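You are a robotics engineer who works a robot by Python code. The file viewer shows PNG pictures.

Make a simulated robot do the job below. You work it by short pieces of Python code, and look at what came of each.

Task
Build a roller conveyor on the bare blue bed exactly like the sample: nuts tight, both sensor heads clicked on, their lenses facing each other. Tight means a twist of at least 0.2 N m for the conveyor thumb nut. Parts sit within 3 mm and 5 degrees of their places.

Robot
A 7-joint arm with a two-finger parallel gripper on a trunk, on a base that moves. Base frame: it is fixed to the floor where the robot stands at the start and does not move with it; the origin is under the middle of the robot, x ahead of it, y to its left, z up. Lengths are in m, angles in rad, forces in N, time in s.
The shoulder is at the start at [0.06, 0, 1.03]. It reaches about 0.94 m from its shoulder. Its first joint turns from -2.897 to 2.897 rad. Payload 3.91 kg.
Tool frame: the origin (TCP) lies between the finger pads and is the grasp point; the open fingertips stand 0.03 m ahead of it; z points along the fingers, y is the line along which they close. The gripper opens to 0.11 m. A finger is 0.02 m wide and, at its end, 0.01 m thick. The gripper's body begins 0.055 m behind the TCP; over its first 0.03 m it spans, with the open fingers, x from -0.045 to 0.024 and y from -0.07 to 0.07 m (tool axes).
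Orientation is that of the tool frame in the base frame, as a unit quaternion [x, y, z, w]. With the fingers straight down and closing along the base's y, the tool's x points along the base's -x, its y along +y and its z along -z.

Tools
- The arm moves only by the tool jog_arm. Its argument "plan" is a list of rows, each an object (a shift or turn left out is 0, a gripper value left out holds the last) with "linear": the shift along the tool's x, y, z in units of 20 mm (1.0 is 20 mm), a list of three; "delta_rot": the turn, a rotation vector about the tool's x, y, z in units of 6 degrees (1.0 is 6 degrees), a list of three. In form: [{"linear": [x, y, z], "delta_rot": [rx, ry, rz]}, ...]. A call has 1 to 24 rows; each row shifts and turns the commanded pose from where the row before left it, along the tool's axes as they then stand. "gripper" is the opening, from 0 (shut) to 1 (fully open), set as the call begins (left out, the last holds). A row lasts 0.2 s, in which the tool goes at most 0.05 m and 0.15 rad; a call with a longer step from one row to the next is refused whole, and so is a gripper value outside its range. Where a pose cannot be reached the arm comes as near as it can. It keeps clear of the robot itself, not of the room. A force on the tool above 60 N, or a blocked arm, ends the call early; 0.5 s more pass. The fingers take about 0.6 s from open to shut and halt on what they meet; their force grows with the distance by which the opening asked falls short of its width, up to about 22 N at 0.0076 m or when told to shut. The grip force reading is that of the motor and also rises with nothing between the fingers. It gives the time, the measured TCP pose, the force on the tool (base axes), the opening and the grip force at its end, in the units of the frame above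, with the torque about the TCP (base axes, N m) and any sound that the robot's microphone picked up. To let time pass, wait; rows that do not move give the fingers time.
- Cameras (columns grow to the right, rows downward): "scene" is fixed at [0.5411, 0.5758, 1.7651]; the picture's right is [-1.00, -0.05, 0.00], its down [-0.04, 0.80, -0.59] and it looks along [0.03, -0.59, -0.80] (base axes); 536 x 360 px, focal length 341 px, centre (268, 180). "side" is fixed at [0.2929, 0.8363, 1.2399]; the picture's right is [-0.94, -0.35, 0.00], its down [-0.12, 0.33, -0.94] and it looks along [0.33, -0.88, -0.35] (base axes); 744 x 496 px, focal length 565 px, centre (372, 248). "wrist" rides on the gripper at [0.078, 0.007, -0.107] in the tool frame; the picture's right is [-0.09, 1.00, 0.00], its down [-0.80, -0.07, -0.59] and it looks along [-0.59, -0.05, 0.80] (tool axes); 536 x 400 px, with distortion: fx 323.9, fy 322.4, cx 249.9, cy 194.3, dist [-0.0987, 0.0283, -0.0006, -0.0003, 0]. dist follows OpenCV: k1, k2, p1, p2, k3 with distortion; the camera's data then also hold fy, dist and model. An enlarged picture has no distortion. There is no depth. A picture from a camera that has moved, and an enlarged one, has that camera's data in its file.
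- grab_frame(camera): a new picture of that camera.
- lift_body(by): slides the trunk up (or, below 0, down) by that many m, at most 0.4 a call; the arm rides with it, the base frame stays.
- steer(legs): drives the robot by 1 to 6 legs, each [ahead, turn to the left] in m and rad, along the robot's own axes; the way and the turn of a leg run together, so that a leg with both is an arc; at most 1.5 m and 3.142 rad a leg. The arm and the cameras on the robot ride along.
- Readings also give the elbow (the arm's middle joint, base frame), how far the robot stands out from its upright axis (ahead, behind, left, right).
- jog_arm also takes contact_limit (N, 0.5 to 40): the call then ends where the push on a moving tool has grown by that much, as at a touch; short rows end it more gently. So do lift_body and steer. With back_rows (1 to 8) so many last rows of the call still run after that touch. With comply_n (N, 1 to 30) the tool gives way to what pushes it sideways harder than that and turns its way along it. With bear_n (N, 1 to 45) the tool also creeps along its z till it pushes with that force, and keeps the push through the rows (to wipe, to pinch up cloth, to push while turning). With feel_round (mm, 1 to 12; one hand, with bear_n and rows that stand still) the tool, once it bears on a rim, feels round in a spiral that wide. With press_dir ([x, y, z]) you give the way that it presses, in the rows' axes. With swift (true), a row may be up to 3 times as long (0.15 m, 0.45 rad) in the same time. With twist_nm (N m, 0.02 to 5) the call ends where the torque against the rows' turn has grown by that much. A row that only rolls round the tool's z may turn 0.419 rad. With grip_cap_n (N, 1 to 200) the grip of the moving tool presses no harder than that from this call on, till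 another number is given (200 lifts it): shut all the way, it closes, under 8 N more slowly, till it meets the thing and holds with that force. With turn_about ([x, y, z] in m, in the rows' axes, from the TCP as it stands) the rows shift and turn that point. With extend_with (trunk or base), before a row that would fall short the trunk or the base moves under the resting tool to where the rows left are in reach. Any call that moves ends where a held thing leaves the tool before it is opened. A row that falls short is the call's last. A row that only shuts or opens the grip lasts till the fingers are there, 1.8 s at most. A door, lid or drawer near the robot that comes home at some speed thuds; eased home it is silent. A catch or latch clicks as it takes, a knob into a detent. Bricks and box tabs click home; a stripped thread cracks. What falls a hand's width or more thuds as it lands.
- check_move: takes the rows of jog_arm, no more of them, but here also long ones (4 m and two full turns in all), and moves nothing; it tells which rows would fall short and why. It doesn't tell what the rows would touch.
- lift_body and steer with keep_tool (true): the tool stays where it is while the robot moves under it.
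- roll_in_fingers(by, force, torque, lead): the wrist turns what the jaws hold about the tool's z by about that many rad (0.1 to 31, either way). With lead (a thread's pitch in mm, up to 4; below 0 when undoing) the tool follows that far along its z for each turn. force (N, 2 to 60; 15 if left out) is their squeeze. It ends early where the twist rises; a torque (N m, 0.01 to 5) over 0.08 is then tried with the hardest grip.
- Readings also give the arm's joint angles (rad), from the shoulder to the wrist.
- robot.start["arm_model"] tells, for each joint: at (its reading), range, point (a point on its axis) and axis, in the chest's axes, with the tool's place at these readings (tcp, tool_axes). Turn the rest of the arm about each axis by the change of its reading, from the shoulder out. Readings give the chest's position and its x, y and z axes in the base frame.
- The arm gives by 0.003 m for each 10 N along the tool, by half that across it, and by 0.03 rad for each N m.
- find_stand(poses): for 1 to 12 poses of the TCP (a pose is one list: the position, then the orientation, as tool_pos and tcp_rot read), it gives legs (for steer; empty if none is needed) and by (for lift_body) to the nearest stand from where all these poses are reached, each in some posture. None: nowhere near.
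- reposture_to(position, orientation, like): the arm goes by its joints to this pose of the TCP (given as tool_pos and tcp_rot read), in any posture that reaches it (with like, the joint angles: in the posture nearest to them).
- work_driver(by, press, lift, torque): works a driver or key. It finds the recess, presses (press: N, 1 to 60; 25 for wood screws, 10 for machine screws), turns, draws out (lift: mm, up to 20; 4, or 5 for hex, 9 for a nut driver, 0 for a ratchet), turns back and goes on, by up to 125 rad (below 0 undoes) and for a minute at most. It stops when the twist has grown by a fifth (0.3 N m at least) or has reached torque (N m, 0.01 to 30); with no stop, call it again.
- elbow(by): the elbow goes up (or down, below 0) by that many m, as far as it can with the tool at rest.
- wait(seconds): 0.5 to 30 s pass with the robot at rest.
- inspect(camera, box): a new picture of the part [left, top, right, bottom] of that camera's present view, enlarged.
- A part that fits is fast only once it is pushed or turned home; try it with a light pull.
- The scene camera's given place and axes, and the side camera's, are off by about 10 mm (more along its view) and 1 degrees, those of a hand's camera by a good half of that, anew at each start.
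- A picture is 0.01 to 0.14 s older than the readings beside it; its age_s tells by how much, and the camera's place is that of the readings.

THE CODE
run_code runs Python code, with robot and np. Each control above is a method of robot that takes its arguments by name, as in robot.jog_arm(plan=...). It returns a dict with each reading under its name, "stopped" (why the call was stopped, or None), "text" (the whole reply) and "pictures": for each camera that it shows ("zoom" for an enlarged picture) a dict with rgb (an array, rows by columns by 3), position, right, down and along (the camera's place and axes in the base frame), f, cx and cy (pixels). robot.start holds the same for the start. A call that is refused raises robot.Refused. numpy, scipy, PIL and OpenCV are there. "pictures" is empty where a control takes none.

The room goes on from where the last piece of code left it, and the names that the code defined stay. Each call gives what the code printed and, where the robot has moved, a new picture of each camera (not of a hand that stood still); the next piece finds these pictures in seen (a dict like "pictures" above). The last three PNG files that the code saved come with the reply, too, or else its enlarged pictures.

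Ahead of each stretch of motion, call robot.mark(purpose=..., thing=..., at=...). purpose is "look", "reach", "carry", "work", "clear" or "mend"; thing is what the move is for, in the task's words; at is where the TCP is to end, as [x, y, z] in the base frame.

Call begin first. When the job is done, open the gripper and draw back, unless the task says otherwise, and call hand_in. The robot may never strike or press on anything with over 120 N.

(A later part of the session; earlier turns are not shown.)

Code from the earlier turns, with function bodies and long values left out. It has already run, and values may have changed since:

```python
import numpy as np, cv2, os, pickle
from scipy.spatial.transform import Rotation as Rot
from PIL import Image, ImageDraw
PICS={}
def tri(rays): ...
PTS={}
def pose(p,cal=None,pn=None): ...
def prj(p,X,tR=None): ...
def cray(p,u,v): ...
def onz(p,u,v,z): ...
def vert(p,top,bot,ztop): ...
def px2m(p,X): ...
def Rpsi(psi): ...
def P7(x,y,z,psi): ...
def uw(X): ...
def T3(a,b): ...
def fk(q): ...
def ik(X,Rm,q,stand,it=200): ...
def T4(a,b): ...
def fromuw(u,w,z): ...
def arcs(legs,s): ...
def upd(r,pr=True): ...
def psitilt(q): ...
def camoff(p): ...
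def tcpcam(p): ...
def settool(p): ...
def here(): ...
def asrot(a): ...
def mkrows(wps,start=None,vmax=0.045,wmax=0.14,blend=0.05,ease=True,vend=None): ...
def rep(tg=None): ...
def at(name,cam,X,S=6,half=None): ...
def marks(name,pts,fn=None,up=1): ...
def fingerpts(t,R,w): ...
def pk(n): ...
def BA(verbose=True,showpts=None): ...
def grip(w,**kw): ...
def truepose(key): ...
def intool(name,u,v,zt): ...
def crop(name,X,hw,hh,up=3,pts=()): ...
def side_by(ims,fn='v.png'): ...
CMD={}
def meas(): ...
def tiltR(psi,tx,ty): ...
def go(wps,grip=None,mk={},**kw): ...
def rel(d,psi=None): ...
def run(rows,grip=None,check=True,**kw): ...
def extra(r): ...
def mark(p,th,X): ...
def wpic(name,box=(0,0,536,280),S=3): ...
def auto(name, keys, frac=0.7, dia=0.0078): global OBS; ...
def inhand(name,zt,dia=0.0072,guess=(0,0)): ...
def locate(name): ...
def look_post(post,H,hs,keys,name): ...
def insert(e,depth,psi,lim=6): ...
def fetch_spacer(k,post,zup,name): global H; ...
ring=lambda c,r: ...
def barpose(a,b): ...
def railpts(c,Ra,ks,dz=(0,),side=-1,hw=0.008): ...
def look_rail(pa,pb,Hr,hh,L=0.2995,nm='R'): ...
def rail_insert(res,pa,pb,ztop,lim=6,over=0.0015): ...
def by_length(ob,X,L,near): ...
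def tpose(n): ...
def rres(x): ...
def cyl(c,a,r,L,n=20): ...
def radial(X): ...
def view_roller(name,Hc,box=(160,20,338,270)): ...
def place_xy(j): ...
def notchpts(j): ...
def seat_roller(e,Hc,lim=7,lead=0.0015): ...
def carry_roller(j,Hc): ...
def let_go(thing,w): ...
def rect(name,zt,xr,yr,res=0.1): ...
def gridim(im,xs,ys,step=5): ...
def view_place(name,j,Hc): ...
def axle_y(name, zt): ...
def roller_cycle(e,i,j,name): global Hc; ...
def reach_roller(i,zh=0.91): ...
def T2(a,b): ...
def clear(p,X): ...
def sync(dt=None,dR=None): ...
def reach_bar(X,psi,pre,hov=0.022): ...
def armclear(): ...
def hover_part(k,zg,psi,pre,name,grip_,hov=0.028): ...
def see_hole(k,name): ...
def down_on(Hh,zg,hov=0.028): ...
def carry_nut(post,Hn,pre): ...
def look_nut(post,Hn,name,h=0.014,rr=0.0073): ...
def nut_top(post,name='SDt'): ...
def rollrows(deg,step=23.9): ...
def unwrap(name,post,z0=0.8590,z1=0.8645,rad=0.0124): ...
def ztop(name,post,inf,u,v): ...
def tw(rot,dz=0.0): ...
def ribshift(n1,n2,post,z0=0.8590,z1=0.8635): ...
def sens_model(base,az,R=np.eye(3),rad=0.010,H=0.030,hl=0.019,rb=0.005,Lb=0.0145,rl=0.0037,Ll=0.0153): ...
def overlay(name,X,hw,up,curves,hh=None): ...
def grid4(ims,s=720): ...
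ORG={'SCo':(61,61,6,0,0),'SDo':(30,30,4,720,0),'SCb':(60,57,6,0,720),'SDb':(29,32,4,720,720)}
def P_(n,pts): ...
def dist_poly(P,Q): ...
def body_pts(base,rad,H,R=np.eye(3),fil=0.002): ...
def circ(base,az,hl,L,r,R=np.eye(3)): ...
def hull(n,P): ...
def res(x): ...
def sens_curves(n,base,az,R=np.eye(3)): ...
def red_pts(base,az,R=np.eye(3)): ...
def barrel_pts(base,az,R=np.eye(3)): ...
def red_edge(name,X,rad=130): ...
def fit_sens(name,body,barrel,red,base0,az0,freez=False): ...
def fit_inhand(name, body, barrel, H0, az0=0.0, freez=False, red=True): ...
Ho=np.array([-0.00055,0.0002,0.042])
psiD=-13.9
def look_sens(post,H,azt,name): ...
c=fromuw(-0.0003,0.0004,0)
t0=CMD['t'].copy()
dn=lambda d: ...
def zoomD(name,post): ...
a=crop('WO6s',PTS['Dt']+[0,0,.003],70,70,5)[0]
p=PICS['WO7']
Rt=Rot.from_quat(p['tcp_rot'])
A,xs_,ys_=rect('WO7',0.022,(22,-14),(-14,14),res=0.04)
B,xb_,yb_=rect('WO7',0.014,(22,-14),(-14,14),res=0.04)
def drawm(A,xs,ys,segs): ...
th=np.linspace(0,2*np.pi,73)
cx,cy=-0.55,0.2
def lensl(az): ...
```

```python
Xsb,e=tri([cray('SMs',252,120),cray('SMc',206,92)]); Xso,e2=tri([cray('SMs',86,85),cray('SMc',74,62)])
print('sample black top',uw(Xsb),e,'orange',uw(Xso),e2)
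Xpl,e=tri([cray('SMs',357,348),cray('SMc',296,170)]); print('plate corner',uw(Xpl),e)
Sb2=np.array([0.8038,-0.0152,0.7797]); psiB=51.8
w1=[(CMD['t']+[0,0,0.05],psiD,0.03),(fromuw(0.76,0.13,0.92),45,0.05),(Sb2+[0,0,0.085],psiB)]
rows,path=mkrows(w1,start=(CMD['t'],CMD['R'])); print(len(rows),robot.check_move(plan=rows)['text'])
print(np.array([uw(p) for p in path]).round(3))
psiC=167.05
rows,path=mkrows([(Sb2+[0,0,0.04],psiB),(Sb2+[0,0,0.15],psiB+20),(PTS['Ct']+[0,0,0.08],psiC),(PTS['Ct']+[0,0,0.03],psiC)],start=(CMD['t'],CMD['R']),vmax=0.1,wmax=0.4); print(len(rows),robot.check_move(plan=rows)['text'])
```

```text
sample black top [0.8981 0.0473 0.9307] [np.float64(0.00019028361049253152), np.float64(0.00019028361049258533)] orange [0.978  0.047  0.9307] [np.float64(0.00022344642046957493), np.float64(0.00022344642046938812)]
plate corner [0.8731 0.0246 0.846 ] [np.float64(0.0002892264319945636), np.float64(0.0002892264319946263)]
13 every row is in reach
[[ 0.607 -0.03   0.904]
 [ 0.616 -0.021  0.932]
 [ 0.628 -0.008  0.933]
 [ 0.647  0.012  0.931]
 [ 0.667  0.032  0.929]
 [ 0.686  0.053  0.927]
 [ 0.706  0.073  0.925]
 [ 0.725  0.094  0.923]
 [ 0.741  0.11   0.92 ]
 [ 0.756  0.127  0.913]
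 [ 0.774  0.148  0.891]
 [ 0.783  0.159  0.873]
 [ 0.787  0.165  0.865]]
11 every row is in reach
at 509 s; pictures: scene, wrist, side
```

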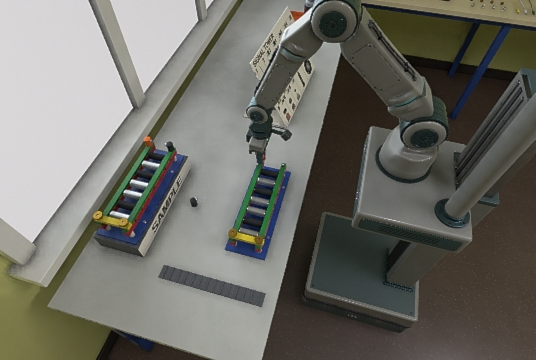

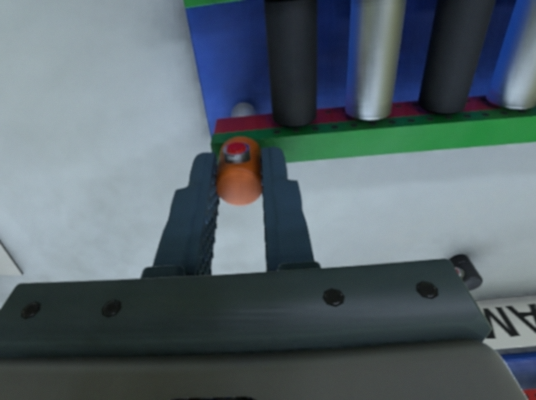

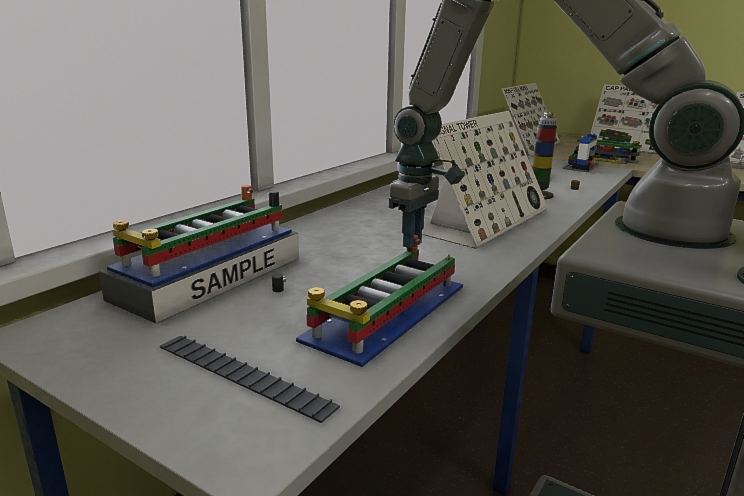

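```python
r=let_go('orange sensor head',0.042)
mark('reach','black sensor head',Sb2+[0,0,0.040])
w1=[(CMD['t']+[0,0,0.055],psiD,0.025),(fromuw(0.765,0.14,0.92),47,0.05),(Sb2+[0,0,0.085],psiB)]
r=go(w1)
q=wpic('WB1',box=(190,80,300,190),S=5)
at('SD8','side',PTS['Dt']+[0,0,.005],half=(30,25))
a,inf=crop('WB1',Sb2+[0,0,.015],200,200,2); print(inf)
side_by([a,overlay('SD8',PTS['Dt']+[0,0,.005],90,4,sens_curves('SD8',np.array([*PTS['Dt'][:2],0.8408]),167.05))])
```

```text
t 510.2 pos [0.5839, -0.1652, 0.8826] psi/tilt [-13.9    0.17  -0.48] F [0.2, -0.2, -0.1] T [0.0, 0.0, 0.02] w 0.042 gf 0.0 stop None
   >> mean force: [-0.19, -0.17, 0.07]
t 513.4 pos [0.8031, -0.0155, 0.8656] psi/tilt [51.8   0.1  -0.46] F [-0.1, -0.3, 0.4] T [-0.01, -0.01, -0.02] w 0.042 gf 0.0 stop None
   meas [ 0.8037 -0.0143  0.8646] [51.76  0.18 -0.43] cmd [ 0.8038 -0.0152  0.8647] [51.8  0.   0. ] err [-0.1  0.9 -0.1] q [-0.234, 1.14, 0.209, 1.115, -0.251, 0.908, -0.661] trunk 0.034
(68, 56, 2)
at 513 s; pictures: scene, wrist, side, v.png
```

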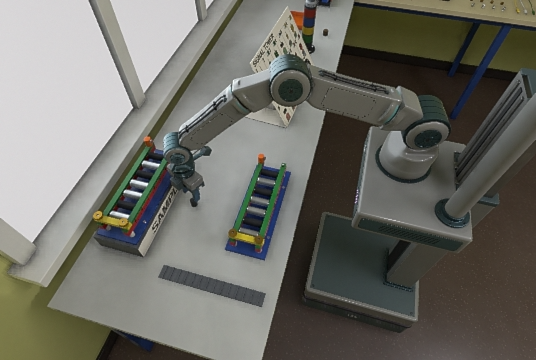

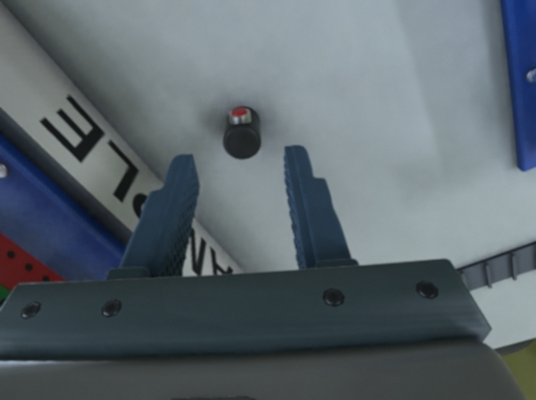

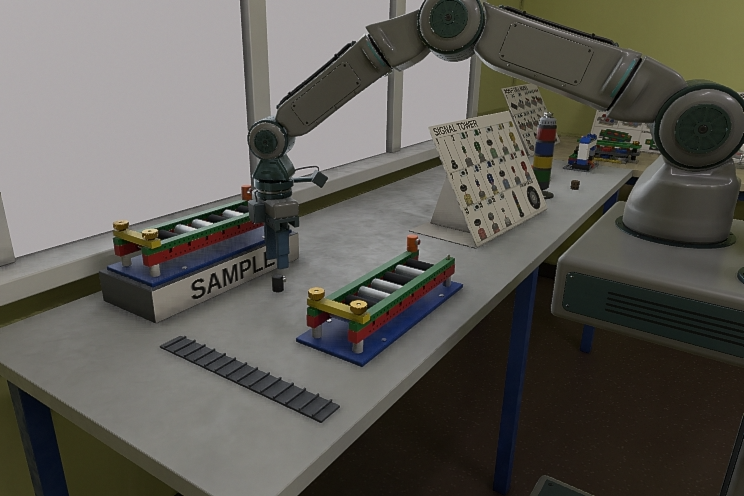

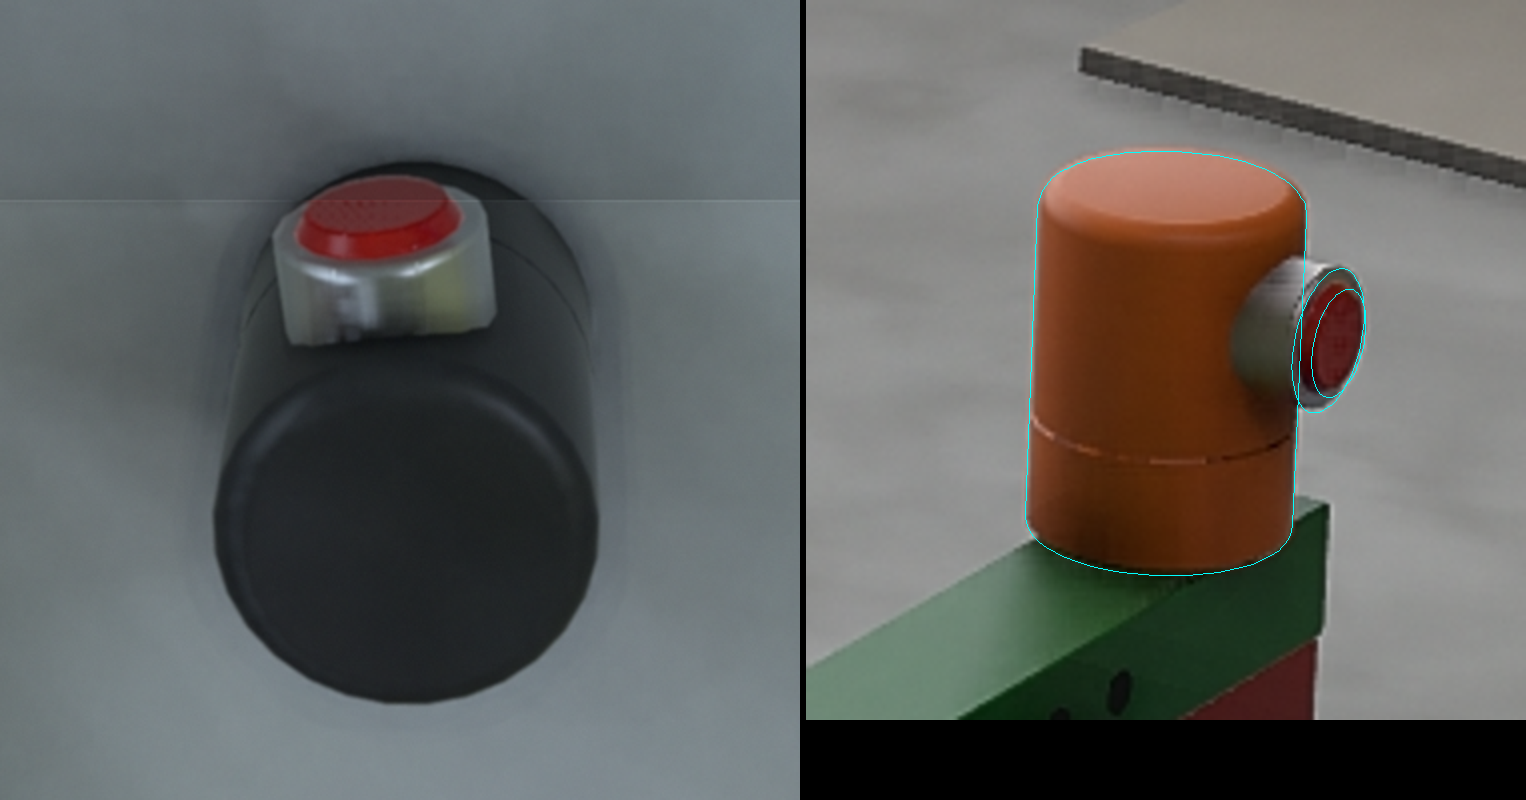

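```python
ORG['WB1']=(68,56,2,0,0)
bo=P_('WB1',[(410,161),(310,190),(243,320),(228,420),(214,520),(262,640),(412,704),(552,645),(600,520),(597,420),(590,305),(530,210)]); ba=P_('WB1',[(277,260),(286,325),(490,235),(494,300)])
re=red_edge('WB1',circ(Sb2,-128.2,0.02,0.016,0)[0])
x1=fit_sens('WB1',bo,ba,re,Sb2,-128.2); x2=fit_sens('WB1',bo,ba,re,Sb2,-128.2,True)
t,R=here(); print(t,psitilt(R.as_quat()))
for b in (np.array([x1[0],x1[1],779.7])/1000,x2[[0,1,3]]/1000): print('mid in tool',(R.inv().apply(b+[0,0,.02]-t)*1000).round(2),'vertical drop offset',(Rpsi(psiB).inv().apply(b-t)*1000).round(2))
```

```text
WB1 [ 804.75  -13.17 -127.79] rms 1.4
WB1 [ 805.42  -12.55 -127.64  777.5 ] rms 1.03
[ 0.8038 -0.0138  0.8646] [51.74  0.23 -0.41]
mid in tool [-1.31  0.18 64.91] vertical drop offset [-1.11 -0.31 84.91]
mid in tool [-2.22  0.06 67.11] vertical drop offset [-2.01 -0.44 87.11]
at 513 s; pictures: none, as the robot has not moved
```

```python
tgt=CMD['t'].copy(); tgt[2]=0.8197
r=go([(tgt,psiB)],mk=dict(vmax=0.025))
q=wpic('WB2',box=(170,90,330,230),S=4)
t,R=here(); A,xs_,ys_=rect('WB2',t[2]-0.8077,(22,-15),(-25,25),res=0.06)
im=drawm(A,xs_,ys_,[list(zip(-1+11*np.cos(th),11*np.sin(th)))]); im.save('v.png'); print(t)
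```

```text
t 514.6 pos [0.8046, -0.0144, 0.8214] psi/tilt [51.8   0.1  -0.46] F [0.0, -0.3, 0.3] T [-0.01, -0.01, -0.02] w 0.042 gf 0.0 stop None
   meas [ 0.8058 -0.0146  0.8201] [51.73  0.11 -0.47] cmd [ 0.8038 -0.0152  0.8197] [51.8  0.   0. ] err [2.  0.6 0.4] q [-0.241, 1.225, 0.201, 1.075, -0.258, 0.862, -0.66] trunk 0.034
[ 0.8062 -0.0149  0.8199]
at 515 s; pictures: scene, wrist, side, v.png
```

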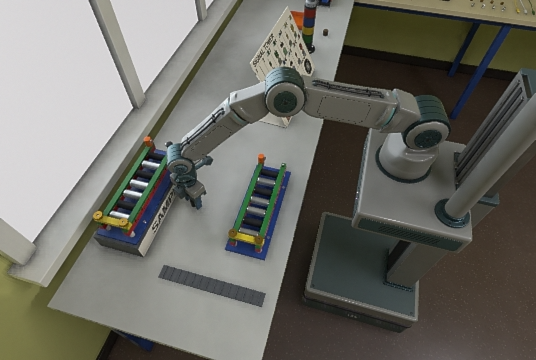

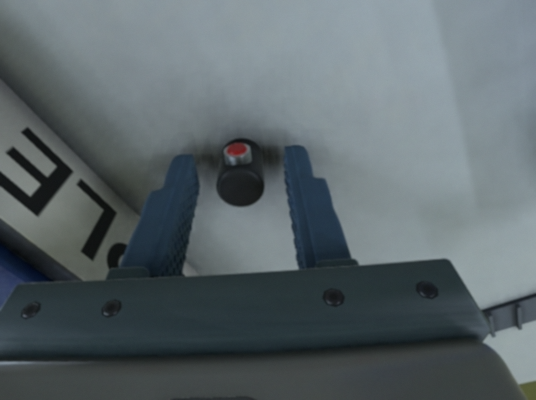

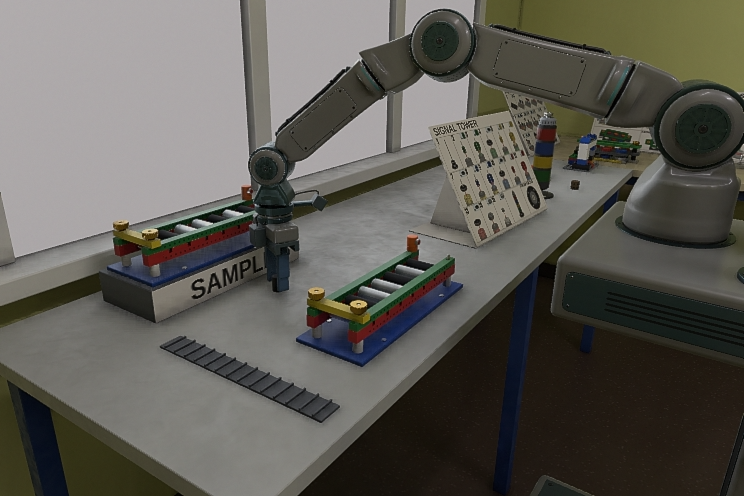

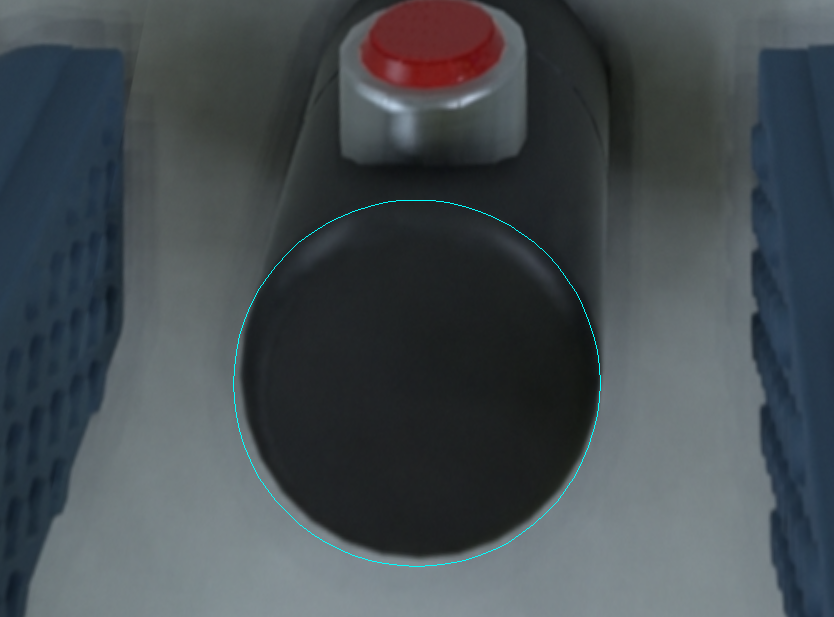

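```python
Hb=np.array([-0.0007,0.0001,0.0418]); psiC=166.4
tgt=PTS['Ct']+[0,0,0.006]-Rpsi(psiC).apply(Hb)
wps=[(CMD['t']+[0,0,0.05],psiB+3,0.03),(fromuw(0.70,0.10,0.945),95,0.06),(np.array([tgt[0],tgt[1],0.94]),psiC,0.025),(tgt,psiC)]
rows,path=mkrows(wps,start=(CMD['t'],CMD['R'])); c=robot.check_move(plan=rows[:24]); print(len(rows),c['text']); print(np.array([uw(p) for p in path]).round(3))
if len(rows)<=24 and 'every row is in reach' in c['text']:
    r=grip(0.0)
    if 0.017<r['gripper_width']<0.024:
        mark('carry','black sensor head',PTS['Ct']+[0,0,0.032])
        r=run(rows)
        bot=look_sens('Ct',Hb,-0.7,'WB3')
```

```text
19 every row is in reach
[[ 0.787  0.165  0.839]
 [ 0.78   0.159  0.872]
 [ 0.77   0.152  0.885]
 [ 0.753  0.14   0.899]
 [ 0.737  0.127  0.913]
 [ 0.719  0.114  0.926]
 [ 0.698  0.098  0.936]
 [ 0.682  0.086  0.941]
 [ 0.667  0.075  0.943]
 [ 0.65   0.062  0.944]
 [ 0.631  0.048  0.943]
 [ 0.613  0.034  0.942]
 [ 0.595  0.02   0.942]
 [ 0.577  0.006  0.941]
 [ 0.558 -0.008  0.941]
 [ 0.542 -0.02   0.94 ]
 [ 0.531 -0.028  0.932]
 [ 0.529 -0.03   0.909]
 [ 0.529 -0.03   0.898]]
t 515.2 pos [0.8047, -0.0142, 0.8212] psi/tilt [51.8   0.1  -0.46] F [1.2, 0.3, 0.3] T [0.02, 0.01, 0.02] w 0.0206 gf 21.6 stop None
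   >> mean force: [-0.26, 0.07, 0.17]
t 519.5 pos [0.5084, -0.1478, 0.8993] psi/tilt [166.56   0.43  -0.28] F [0.3, -0.1, 1.1] T [0.0, -0.02, 0.04] w 0.0206 gf 22.0 stop None
   meas [ 0.5079 -0.1487  0.8991] [166.48   0.3   -0.35] cmd [ 0.5084 -0.1477  0.8984] [166.4   0.    0. ] err [-0.4 -1.   0.7] q [0.415, 0.639, 0.538, 2.311, -0.908, 0.403, -2.244] trunk 0.034
post - part (u,w,z) mm [-0.09  1.32 -6.68]
mm/px side 0.07924371179806958 scene 0.09505014352054429
at 519 s; pictures: scene, wrist, side, v.png
```

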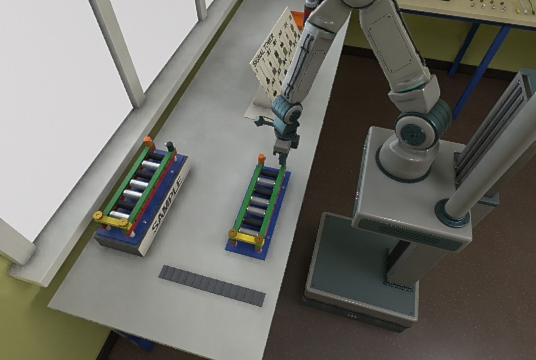

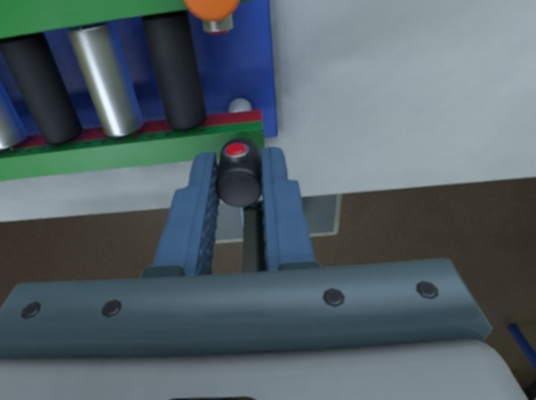

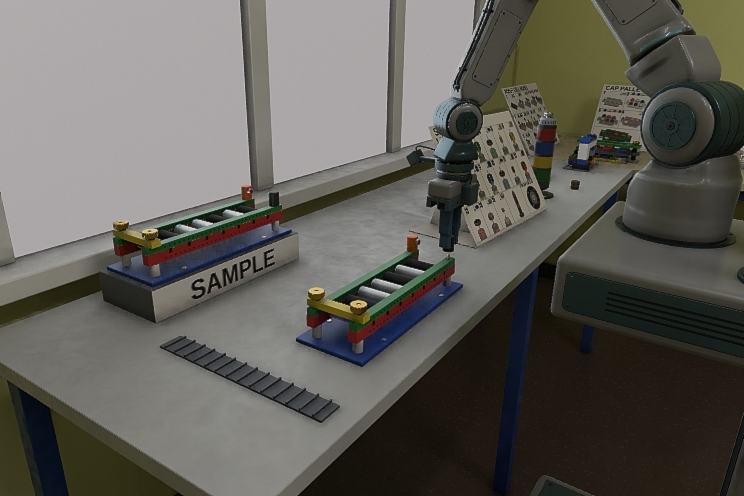

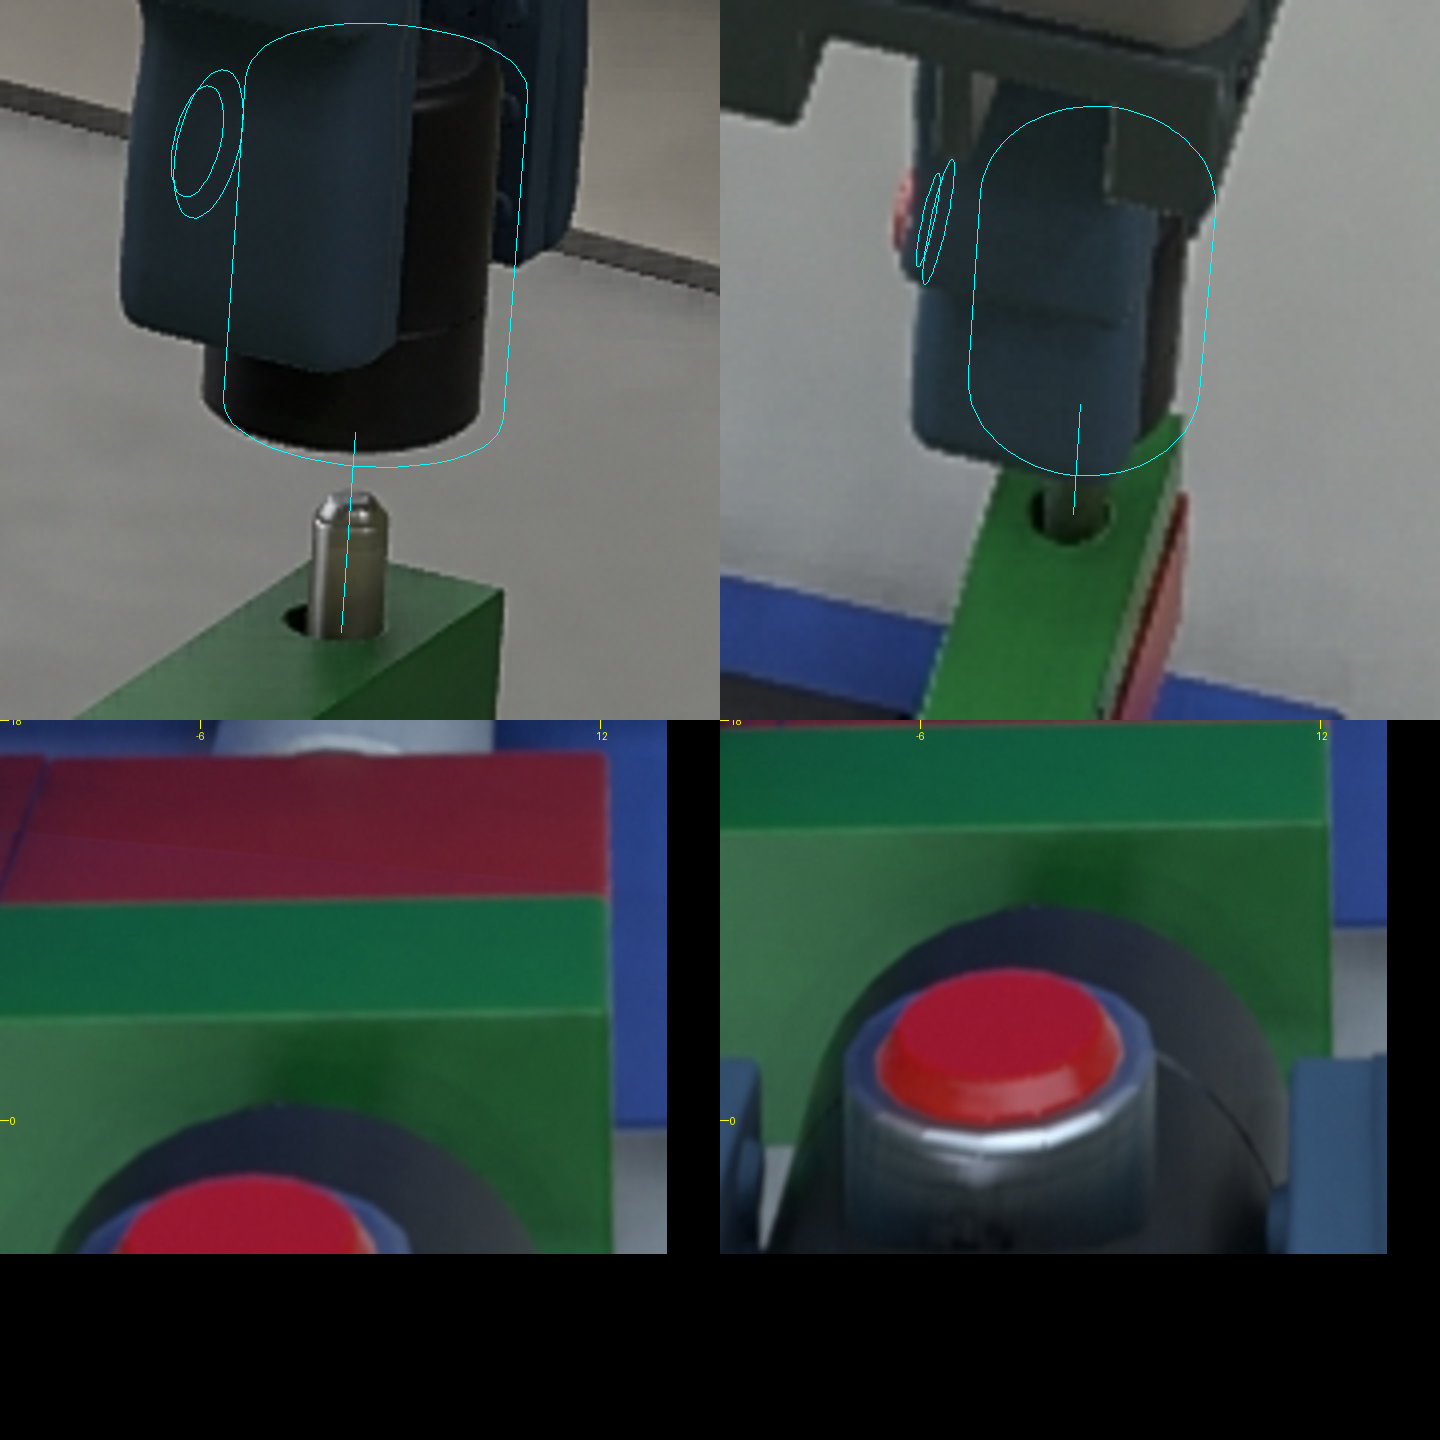

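```python
c=fromuw(-0.0024,0.0019,0)
r=go([(CMD['t']+c+[0,0,-0.004],psiC-0.3)],mk=dict(vmax=0.004),contact_limit=4)
Hb=np.array([-0.0014,0.0002,0.0418])
bot=look_sens('Ct',Hb,-1.2,'WB4')
```

```text
t 520.5 pos [0.5081, -0.1456, 0.8954] psi/tilt [166.56   0.31  -0.27] F [-0.1, 0.2, -0.5] T [0.01, -0.04, -0.03] w 0.0206 gf 22.3 stop None
   meas [ 0.507  -0.1452  0.8948] [166.42   0.28  -0.3 ] cmd [ 0.5065 -0.1453  0.8944] [166.1   0.    0. ] err [0.6 0.1 0.4] q [0.393, 0.644, 0.52, 2.316, -0.923, 0.389, -2.22] trunk 0.034
post - part (u,w,z) mm [ 2.33 -1.85 -2.36]
mm/px side 0.079081577538563 scene 0.09515842978631313
at 521 s; pictures: scene, wrist, side, v.png
```

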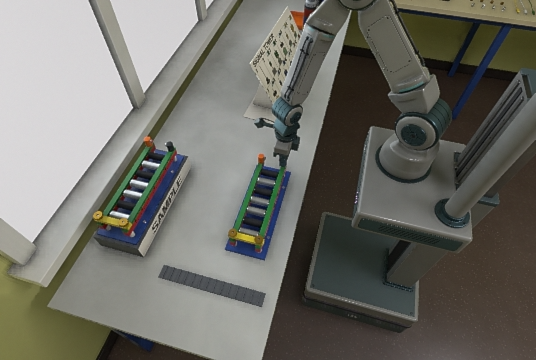

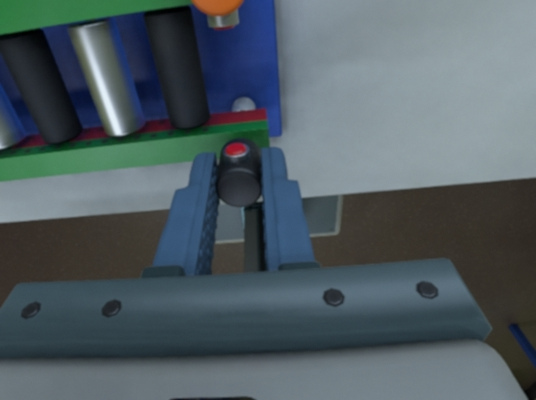

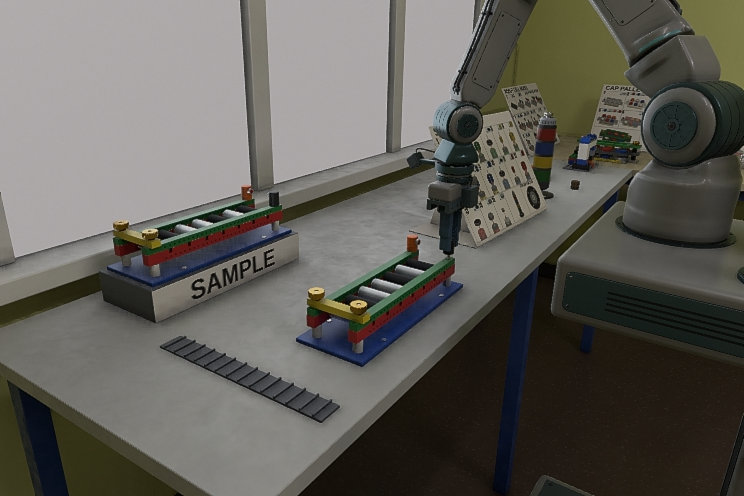

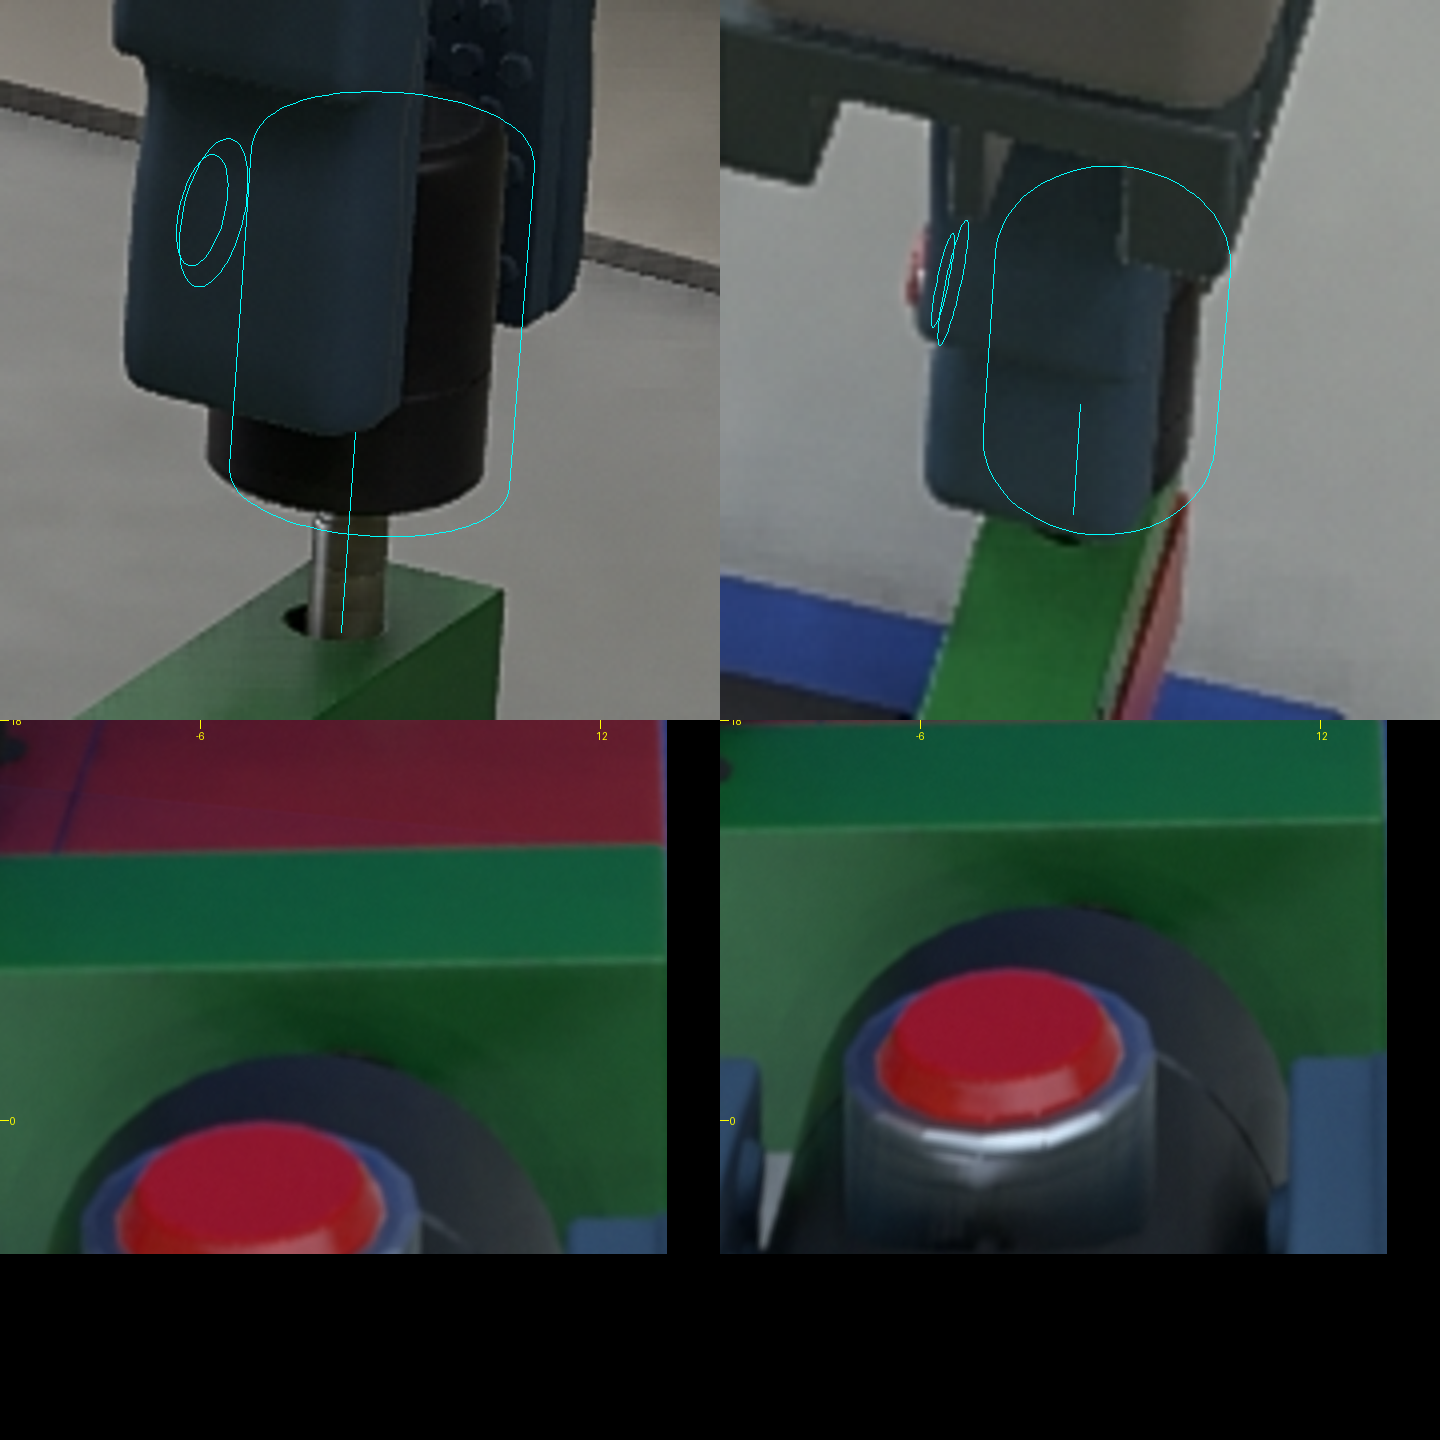

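```python
c=fromuw(-0.0006,0.0,0); t0=CMD['t'].copy()
r=go([(t0+c+[0,0,-0.002],psiC-0.3,0.001),(t0+c+[0,0,-0.0155],psiC-0.3)],mk=dict(vmax=0.003),contact_limit=6)
bot=look_sens('Ct',Hb,-1.2,'WB5')
```

```text
t 521.9 pos [0.5063, -0.1462, 0.8916] psi/tilt [166.56   0.3   -0.38] F [-0.1, -1.2, 0.3] T [-0.07, 0.02, -0.01] w 0.0206 gf 22.6 stop stopped in row 5: the force on the tool changed by as much as was asked; the commanded pose now lies on the row's line, as far along as the tool got
   meas [ 0.5064 -0.1456  0.8898] [166.4    0.34  -0.39] cmd [ 0.5059 -0.1452  0.8898] [166.1   0.    0. ] err [ 0.5 -0.4  0. ] q [0.38, 0.653, 0.503, 2.316, -0.941, 0.377, -2.206] trunk 0.034
post - part (u,w,z) mm [ 2.79 -1.29  2.59]
mm/px side 0.07922514033523104 scene 0.09550522503745058
at 522 s; pictures: scene, wrist, side, v.png
```

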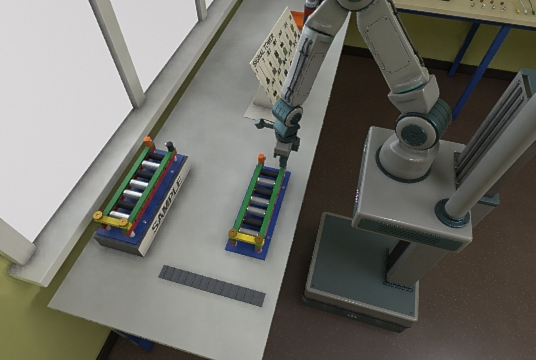

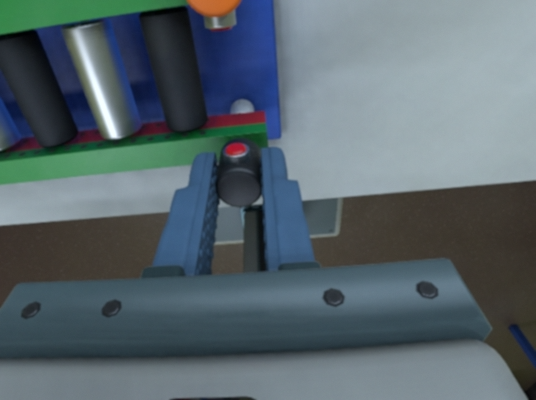

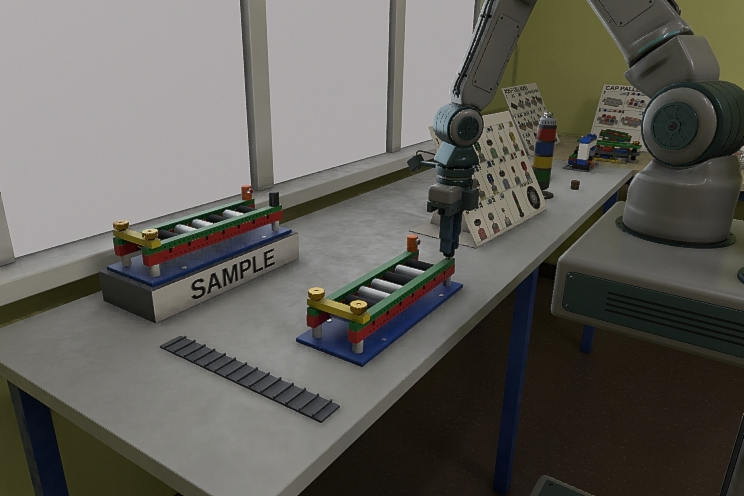

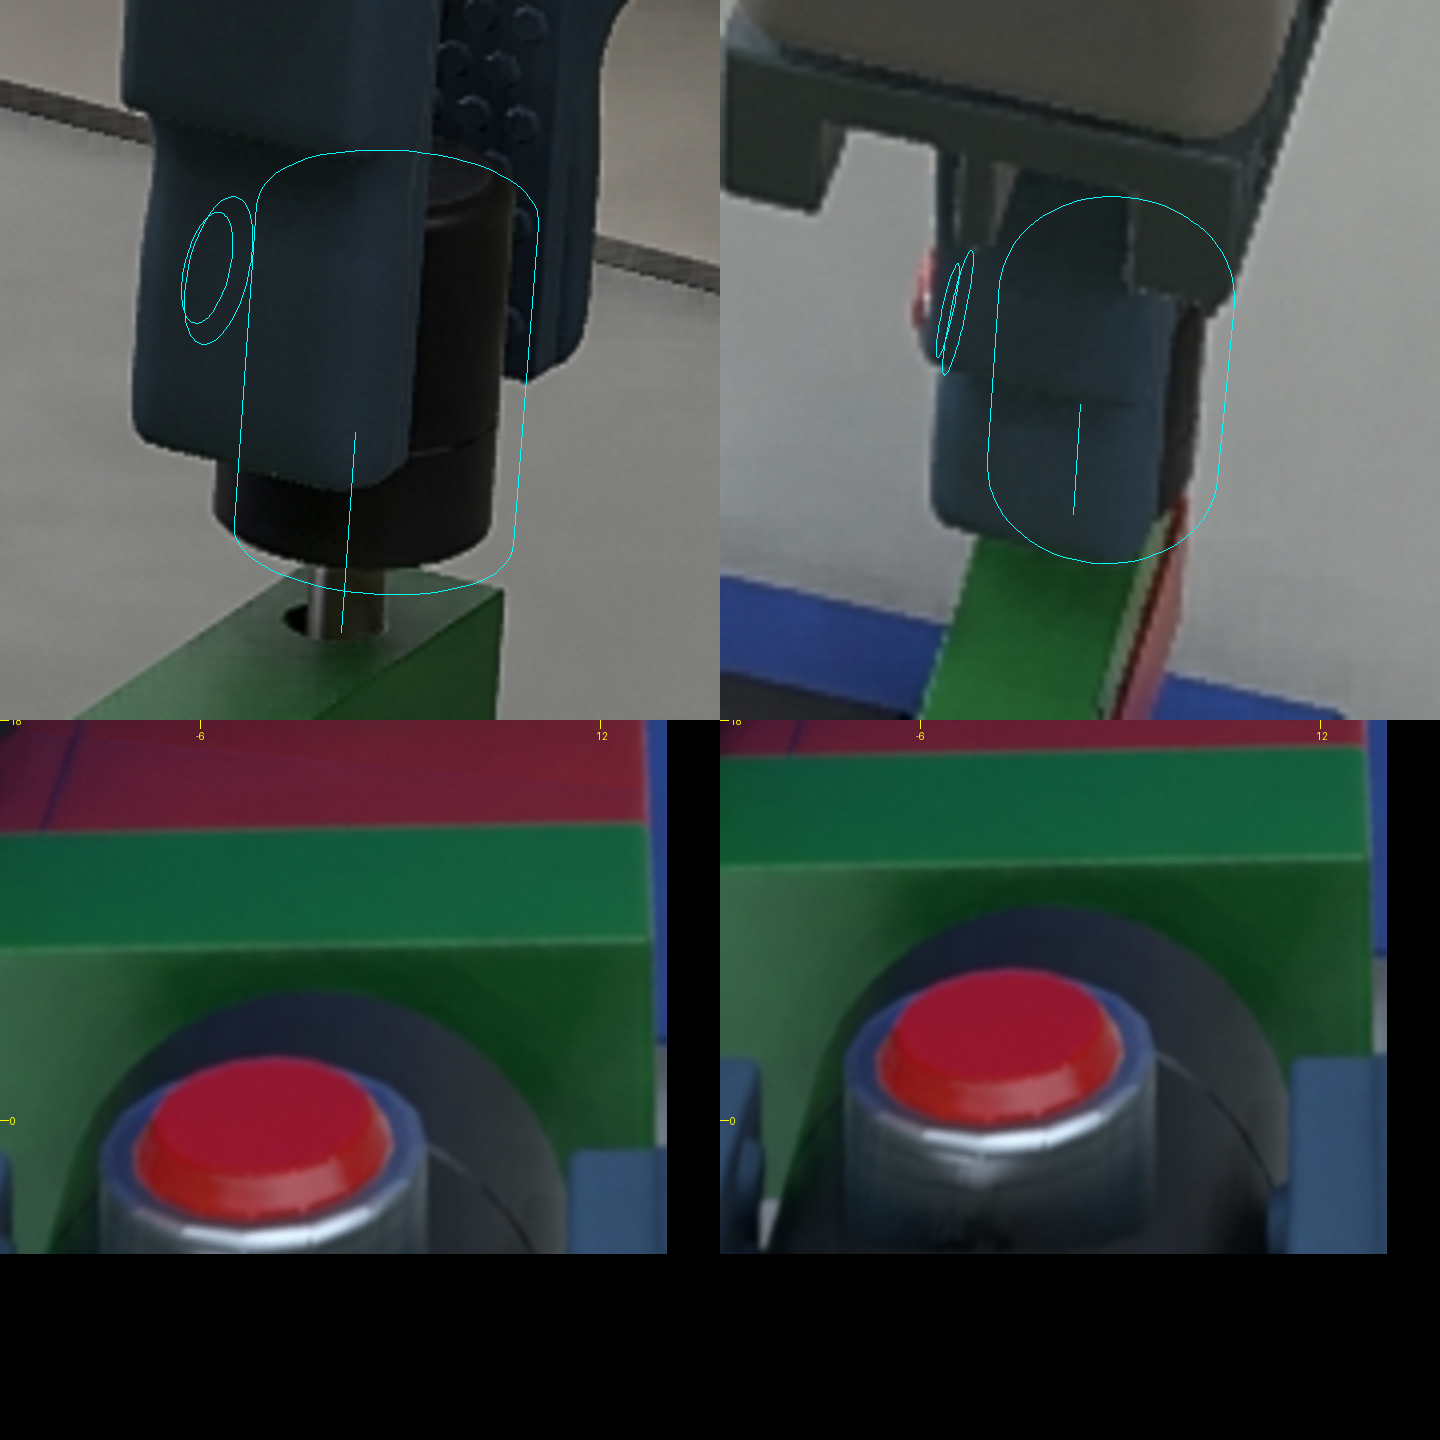

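```python
c=fromuw(0.0,-0.0005,0); t0=CMD['t'].copy()
r=go([(t0+c+[0,0,-0.001],psiC-0.3,0.0005),(t0+c+[0,0,-0.0115],psiC-0.3)],mk=dict(vmax=0.0025),contact_limit=7)
bot=look_sens('Ct',Hb,-1.2,'WB6')
```

```text
t 524.1 pos [0.5062, -0.1471, 0.8826] psi/tilt [166.33   0.21  -0.14] F [-0.7, -1.0, 0.3] T [0.05, 0.01, 0.01] w 0.0206 gf 21.7 stop stopped in row 7: the force on the tool changed by as much as was asked; the commanded pose now lies on the row's line, as far along as the tool got
   >> heard: snap
   meas [ 0.5061 -0.1466  0.8818] [166.27   0.28  -0.17] cmd [ 0.5058 -0.1457  0.8818] [166.1   0.    0. ] err [ 0.3 -0.9  0. ] q [0.361, 0.67, 0.476, 2.313, -0.965, 0.358, -2.187] trunk 0.034
post - part (u,w,z) mm [ 2.97 -0.4  10.65]
mm/px side 0.07947903163254548 scene 0.09607604740403164
at 524 s; pictures: scene, wrist, side, v.png
```

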